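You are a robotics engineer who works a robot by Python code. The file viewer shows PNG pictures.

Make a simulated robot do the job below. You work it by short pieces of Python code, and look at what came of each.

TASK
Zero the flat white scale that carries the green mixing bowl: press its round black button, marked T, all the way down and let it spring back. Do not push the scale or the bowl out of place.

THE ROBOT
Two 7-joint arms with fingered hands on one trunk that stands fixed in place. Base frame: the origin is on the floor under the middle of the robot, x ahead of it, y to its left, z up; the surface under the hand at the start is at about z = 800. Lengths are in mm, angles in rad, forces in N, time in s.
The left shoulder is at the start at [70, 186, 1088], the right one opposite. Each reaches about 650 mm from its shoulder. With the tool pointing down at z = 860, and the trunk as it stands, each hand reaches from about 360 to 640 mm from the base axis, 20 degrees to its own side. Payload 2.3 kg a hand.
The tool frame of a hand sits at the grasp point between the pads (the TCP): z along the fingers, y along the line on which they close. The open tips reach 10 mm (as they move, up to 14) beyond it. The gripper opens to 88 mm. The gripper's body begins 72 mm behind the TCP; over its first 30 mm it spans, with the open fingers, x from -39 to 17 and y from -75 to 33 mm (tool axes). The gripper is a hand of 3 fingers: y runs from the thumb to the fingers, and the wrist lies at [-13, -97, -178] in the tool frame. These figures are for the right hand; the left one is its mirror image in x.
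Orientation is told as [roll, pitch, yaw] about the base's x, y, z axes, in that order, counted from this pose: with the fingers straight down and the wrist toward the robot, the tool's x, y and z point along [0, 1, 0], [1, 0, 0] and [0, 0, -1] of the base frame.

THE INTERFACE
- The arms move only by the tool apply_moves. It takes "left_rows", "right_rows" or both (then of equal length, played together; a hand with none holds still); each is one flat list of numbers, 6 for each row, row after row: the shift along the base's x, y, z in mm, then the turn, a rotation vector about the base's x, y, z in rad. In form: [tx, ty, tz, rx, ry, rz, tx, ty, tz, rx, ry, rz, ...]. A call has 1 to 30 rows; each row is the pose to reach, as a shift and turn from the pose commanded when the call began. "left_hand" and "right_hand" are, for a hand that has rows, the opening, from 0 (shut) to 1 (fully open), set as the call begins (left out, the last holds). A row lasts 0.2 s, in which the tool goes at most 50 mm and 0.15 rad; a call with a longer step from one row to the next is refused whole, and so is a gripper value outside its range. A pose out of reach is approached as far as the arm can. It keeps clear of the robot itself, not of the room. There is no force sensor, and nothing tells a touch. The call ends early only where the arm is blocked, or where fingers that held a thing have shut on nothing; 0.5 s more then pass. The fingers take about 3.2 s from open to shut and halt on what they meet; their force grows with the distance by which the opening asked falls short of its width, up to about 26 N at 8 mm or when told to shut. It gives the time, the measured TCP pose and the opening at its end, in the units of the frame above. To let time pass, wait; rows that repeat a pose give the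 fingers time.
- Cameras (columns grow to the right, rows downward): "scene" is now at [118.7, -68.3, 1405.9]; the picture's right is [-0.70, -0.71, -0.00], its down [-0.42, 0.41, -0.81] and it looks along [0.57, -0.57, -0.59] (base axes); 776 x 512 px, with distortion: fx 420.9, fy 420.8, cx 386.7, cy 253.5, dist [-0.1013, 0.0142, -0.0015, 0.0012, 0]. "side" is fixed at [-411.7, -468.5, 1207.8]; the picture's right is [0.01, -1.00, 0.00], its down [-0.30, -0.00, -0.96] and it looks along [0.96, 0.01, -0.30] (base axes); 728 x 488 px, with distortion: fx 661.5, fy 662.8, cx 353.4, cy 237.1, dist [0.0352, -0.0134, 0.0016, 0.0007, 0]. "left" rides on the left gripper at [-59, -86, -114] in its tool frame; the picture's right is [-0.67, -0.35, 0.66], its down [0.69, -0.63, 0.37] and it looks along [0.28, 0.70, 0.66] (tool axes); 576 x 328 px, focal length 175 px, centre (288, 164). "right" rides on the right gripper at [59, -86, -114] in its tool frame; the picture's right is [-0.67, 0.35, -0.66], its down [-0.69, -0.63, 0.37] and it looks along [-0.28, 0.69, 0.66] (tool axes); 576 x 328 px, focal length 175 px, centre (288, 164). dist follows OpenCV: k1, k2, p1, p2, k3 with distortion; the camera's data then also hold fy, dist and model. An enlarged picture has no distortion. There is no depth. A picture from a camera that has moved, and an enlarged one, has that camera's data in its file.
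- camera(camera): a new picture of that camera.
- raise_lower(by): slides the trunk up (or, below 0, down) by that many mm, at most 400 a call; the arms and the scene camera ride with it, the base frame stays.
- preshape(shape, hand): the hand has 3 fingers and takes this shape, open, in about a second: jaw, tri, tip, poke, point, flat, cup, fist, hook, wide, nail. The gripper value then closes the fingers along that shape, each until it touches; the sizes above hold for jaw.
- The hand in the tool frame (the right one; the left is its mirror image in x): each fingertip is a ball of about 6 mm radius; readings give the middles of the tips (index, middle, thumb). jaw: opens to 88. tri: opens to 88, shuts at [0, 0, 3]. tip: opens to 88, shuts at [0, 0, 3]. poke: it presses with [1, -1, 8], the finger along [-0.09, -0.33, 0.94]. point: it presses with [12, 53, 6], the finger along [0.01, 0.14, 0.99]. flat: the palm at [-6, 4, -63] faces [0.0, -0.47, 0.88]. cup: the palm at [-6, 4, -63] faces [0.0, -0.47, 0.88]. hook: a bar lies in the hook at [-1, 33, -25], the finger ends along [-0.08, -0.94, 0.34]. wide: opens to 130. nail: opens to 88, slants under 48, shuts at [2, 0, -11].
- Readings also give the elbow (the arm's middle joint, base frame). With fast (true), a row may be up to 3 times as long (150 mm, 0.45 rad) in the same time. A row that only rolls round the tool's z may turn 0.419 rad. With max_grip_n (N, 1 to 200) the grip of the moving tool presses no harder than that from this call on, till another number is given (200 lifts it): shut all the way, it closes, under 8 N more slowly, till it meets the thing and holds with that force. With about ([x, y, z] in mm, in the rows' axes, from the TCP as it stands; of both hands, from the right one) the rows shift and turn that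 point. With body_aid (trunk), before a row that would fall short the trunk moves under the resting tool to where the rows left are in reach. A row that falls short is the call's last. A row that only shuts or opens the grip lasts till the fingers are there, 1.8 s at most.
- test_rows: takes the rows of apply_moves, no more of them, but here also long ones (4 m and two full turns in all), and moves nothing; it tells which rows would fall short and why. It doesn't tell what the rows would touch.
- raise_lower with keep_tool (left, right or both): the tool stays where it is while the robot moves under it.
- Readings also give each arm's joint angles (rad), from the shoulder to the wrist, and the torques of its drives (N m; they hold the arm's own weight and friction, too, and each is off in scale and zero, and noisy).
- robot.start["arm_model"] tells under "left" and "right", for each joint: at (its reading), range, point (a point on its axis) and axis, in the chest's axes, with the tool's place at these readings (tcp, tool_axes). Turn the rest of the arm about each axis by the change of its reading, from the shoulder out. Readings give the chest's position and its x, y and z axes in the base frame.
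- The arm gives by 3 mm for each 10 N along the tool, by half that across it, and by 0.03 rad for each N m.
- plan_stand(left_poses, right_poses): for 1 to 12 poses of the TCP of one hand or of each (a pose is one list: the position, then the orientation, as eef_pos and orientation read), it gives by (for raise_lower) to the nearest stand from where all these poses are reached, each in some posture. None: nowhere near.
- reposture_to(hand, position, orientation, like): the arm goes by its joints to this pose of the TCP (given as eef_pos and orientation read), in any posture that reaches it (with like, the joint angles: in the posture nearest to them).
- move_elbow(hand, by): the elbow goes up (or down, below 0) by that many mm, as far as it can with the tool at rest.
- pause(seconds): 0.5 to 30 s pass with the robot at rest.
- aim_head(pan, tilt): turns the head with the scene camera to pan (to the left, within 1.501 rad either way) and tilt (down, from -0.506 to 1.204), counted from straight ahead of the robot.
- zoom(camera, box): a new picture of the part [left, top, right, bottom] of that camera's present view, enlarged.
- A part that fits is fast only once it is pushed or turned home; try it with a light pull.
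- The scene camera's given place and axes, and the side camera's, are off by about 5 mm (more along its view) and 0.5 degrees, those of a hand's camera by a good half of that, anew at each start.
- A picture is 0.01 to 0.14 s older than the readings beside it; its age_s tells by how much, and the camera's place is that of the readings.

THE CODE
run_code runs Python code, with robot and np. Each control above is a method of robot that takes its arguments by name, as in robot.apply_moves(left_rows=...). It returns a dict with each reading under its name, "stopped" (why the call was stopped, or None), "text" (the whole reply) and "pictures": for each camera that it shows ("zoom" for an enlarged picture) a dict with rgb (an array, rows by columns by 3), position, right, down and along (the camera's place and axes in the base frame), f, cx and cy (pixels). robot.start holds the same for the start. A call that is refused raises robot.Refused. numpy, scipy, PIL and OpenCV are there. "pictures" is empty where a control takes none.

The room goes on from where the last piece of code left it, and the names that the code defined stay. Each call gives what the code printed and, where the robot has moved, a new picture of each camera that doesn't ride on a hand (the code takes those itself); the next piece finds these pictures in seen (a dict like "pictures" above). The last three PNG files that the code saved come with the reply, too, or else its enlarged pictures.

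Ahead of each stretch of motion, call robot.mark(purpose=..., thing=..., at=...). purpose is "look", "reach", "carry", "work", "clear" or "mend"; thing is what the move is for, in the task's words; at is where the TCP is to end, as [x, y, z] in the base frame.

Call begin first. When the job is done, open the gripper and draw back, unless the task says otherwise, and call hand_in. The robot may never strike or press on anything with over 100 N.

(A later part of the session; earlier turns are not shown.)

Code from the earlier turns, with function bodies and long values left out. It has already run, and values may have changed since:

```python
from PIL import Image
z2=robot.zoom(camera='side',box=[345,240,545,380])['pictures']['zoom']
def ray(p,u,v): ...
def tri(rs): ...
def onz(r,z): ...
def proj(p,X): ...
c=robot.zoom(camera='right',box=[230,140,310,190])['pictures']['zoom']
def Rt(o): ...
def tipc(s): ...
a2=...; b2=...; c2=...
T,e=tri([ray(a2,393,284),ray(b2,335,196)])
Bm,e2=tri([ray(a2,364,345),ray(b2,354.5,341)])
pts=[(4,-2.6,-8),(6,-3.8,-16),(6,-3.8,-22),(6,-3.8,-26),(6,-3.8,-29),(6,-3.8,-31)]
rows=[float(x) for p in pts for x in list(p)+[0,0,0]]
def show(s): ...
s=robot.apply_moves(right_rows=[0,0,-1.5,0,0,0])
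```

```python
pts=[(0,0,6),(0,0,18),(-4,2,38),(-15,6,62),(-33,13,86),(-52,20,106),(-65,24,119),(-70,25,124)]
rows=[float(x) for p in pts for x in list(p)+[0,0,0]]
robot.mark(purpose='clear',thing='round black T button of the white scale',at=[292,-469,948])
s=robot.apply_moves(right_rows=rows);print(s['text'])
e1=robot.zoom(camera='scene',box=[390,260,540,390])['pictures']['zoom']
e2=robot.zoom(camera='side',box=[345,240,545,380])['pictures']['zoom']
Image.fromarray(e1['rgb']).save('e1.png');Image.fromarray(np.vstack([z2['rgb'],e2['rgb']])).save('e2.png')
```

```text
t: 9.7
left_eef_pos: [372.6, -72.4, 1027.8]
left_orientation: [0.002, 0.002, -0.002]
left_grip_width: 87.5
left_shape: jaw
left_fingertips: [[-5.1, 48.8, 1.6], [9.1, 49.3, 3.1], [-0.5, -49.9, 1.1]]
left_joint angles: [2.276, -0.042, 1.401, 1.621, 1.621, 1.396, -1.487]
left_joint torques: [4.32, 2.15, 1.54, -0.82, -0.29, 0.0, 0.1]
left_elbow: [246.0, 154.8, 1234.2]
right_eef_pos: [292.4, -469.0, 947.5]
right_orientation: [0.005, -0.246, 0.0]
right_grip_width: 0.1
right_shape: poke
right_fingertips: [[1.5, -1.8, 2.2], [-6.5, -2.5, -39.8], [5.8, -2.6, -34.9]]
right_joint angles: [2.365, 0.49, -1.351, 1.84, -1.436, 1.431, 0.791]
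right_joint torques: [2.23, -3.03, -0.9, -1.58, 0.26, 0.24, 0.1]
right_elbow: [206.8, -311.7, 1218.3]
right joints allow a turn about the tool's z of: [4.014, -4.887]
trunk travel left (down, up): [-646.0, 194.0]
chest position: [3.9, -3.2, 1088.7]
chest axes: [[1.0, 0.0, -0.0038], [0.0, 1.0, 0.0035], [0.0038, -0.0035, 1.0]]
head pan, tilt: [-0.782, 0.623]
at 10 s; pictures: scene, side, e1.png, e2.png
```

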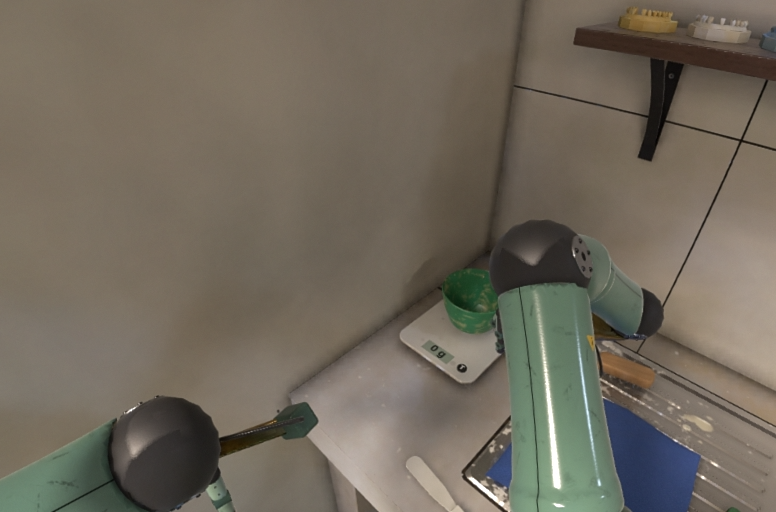

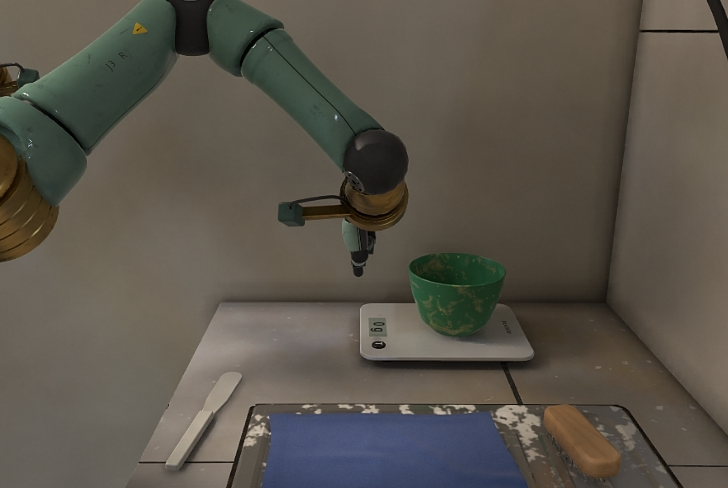

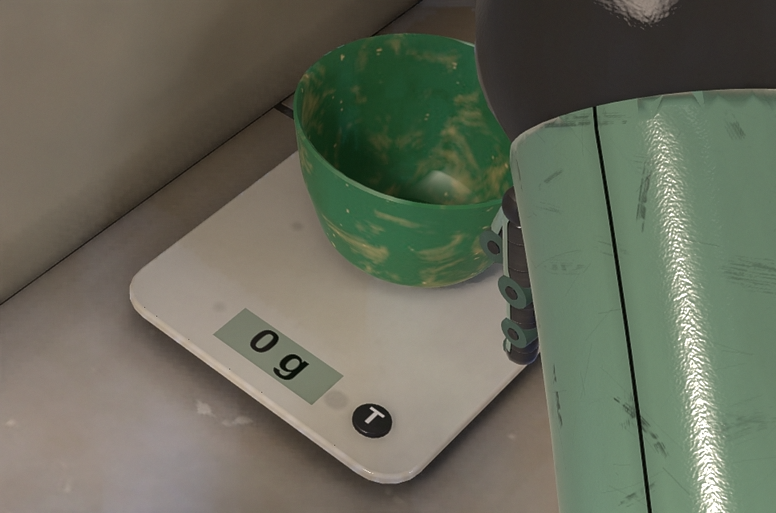

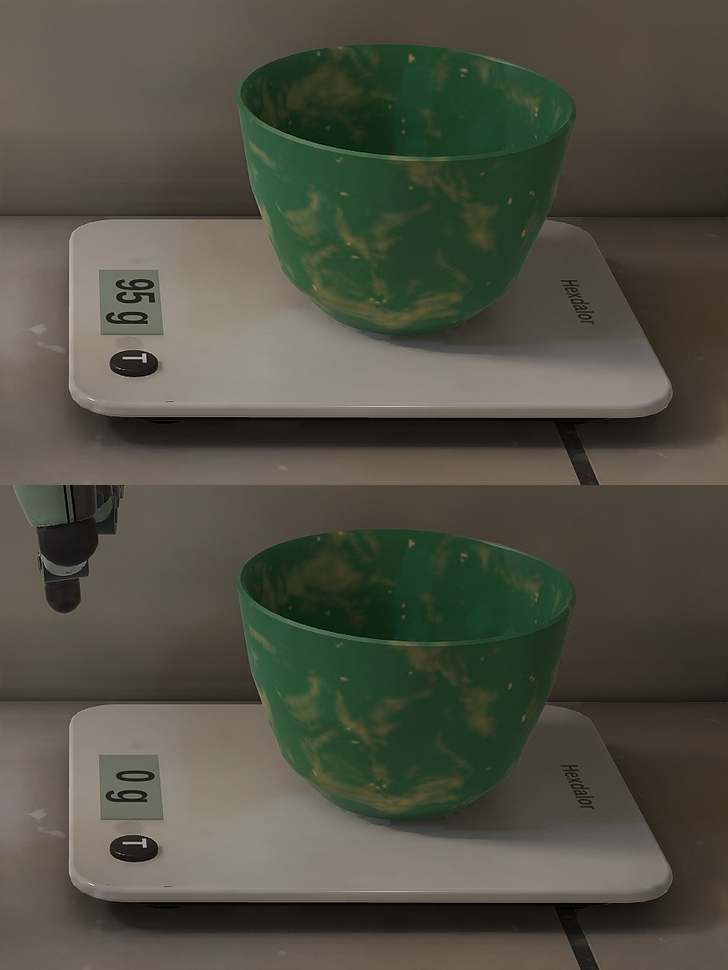

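```python
robot.mark(purpose='clear',thing='round black T button of the white scale',at=[292,-469,948])
s=robot.preshape(shape='jaw',hand='right');print(s['right_grip_width'],s['right_eef_pos'])
Image.fromarray(robot.zoom(camera='side',box=[345,240,545,380])['pictures']['zoom']['rgb']).save('f.png')
```

```text
80.5 [292.4, -469.0, 947.2]
at 11 s; pictures: scene, side, f.png
```

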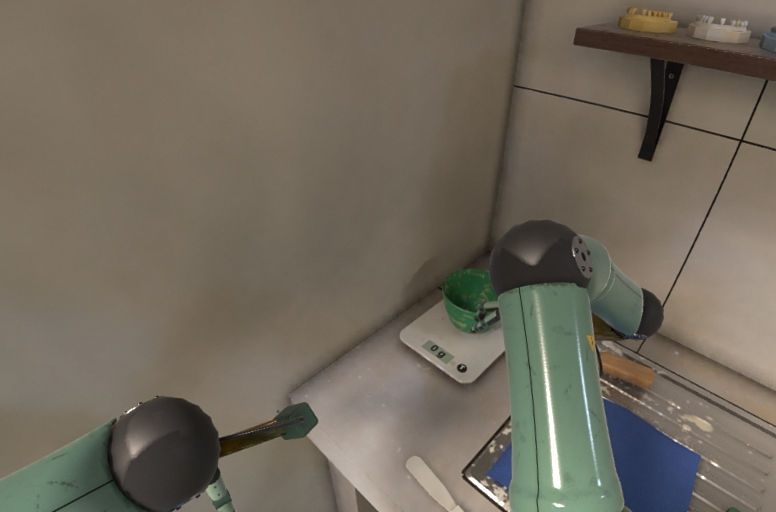

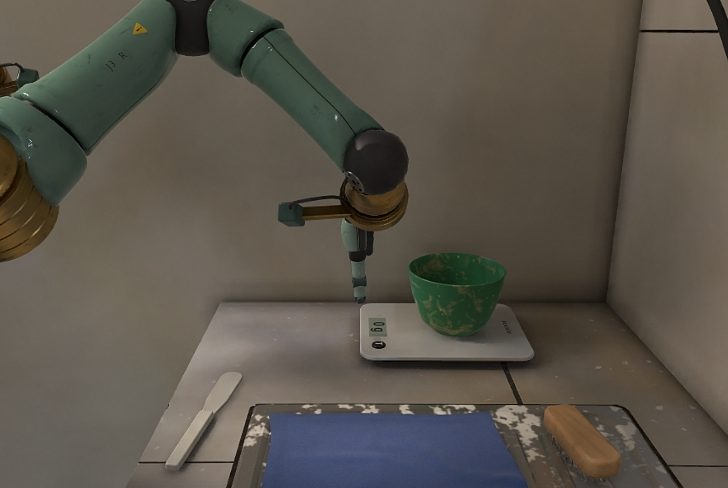

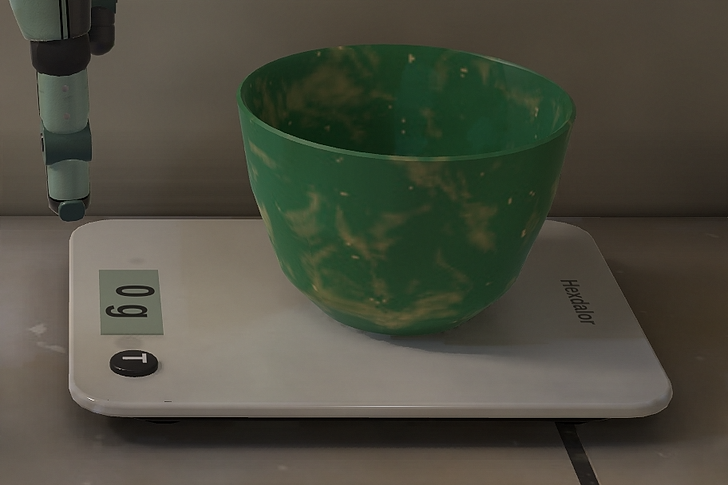

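Request:
hand_in()

```text
Handed in.
```

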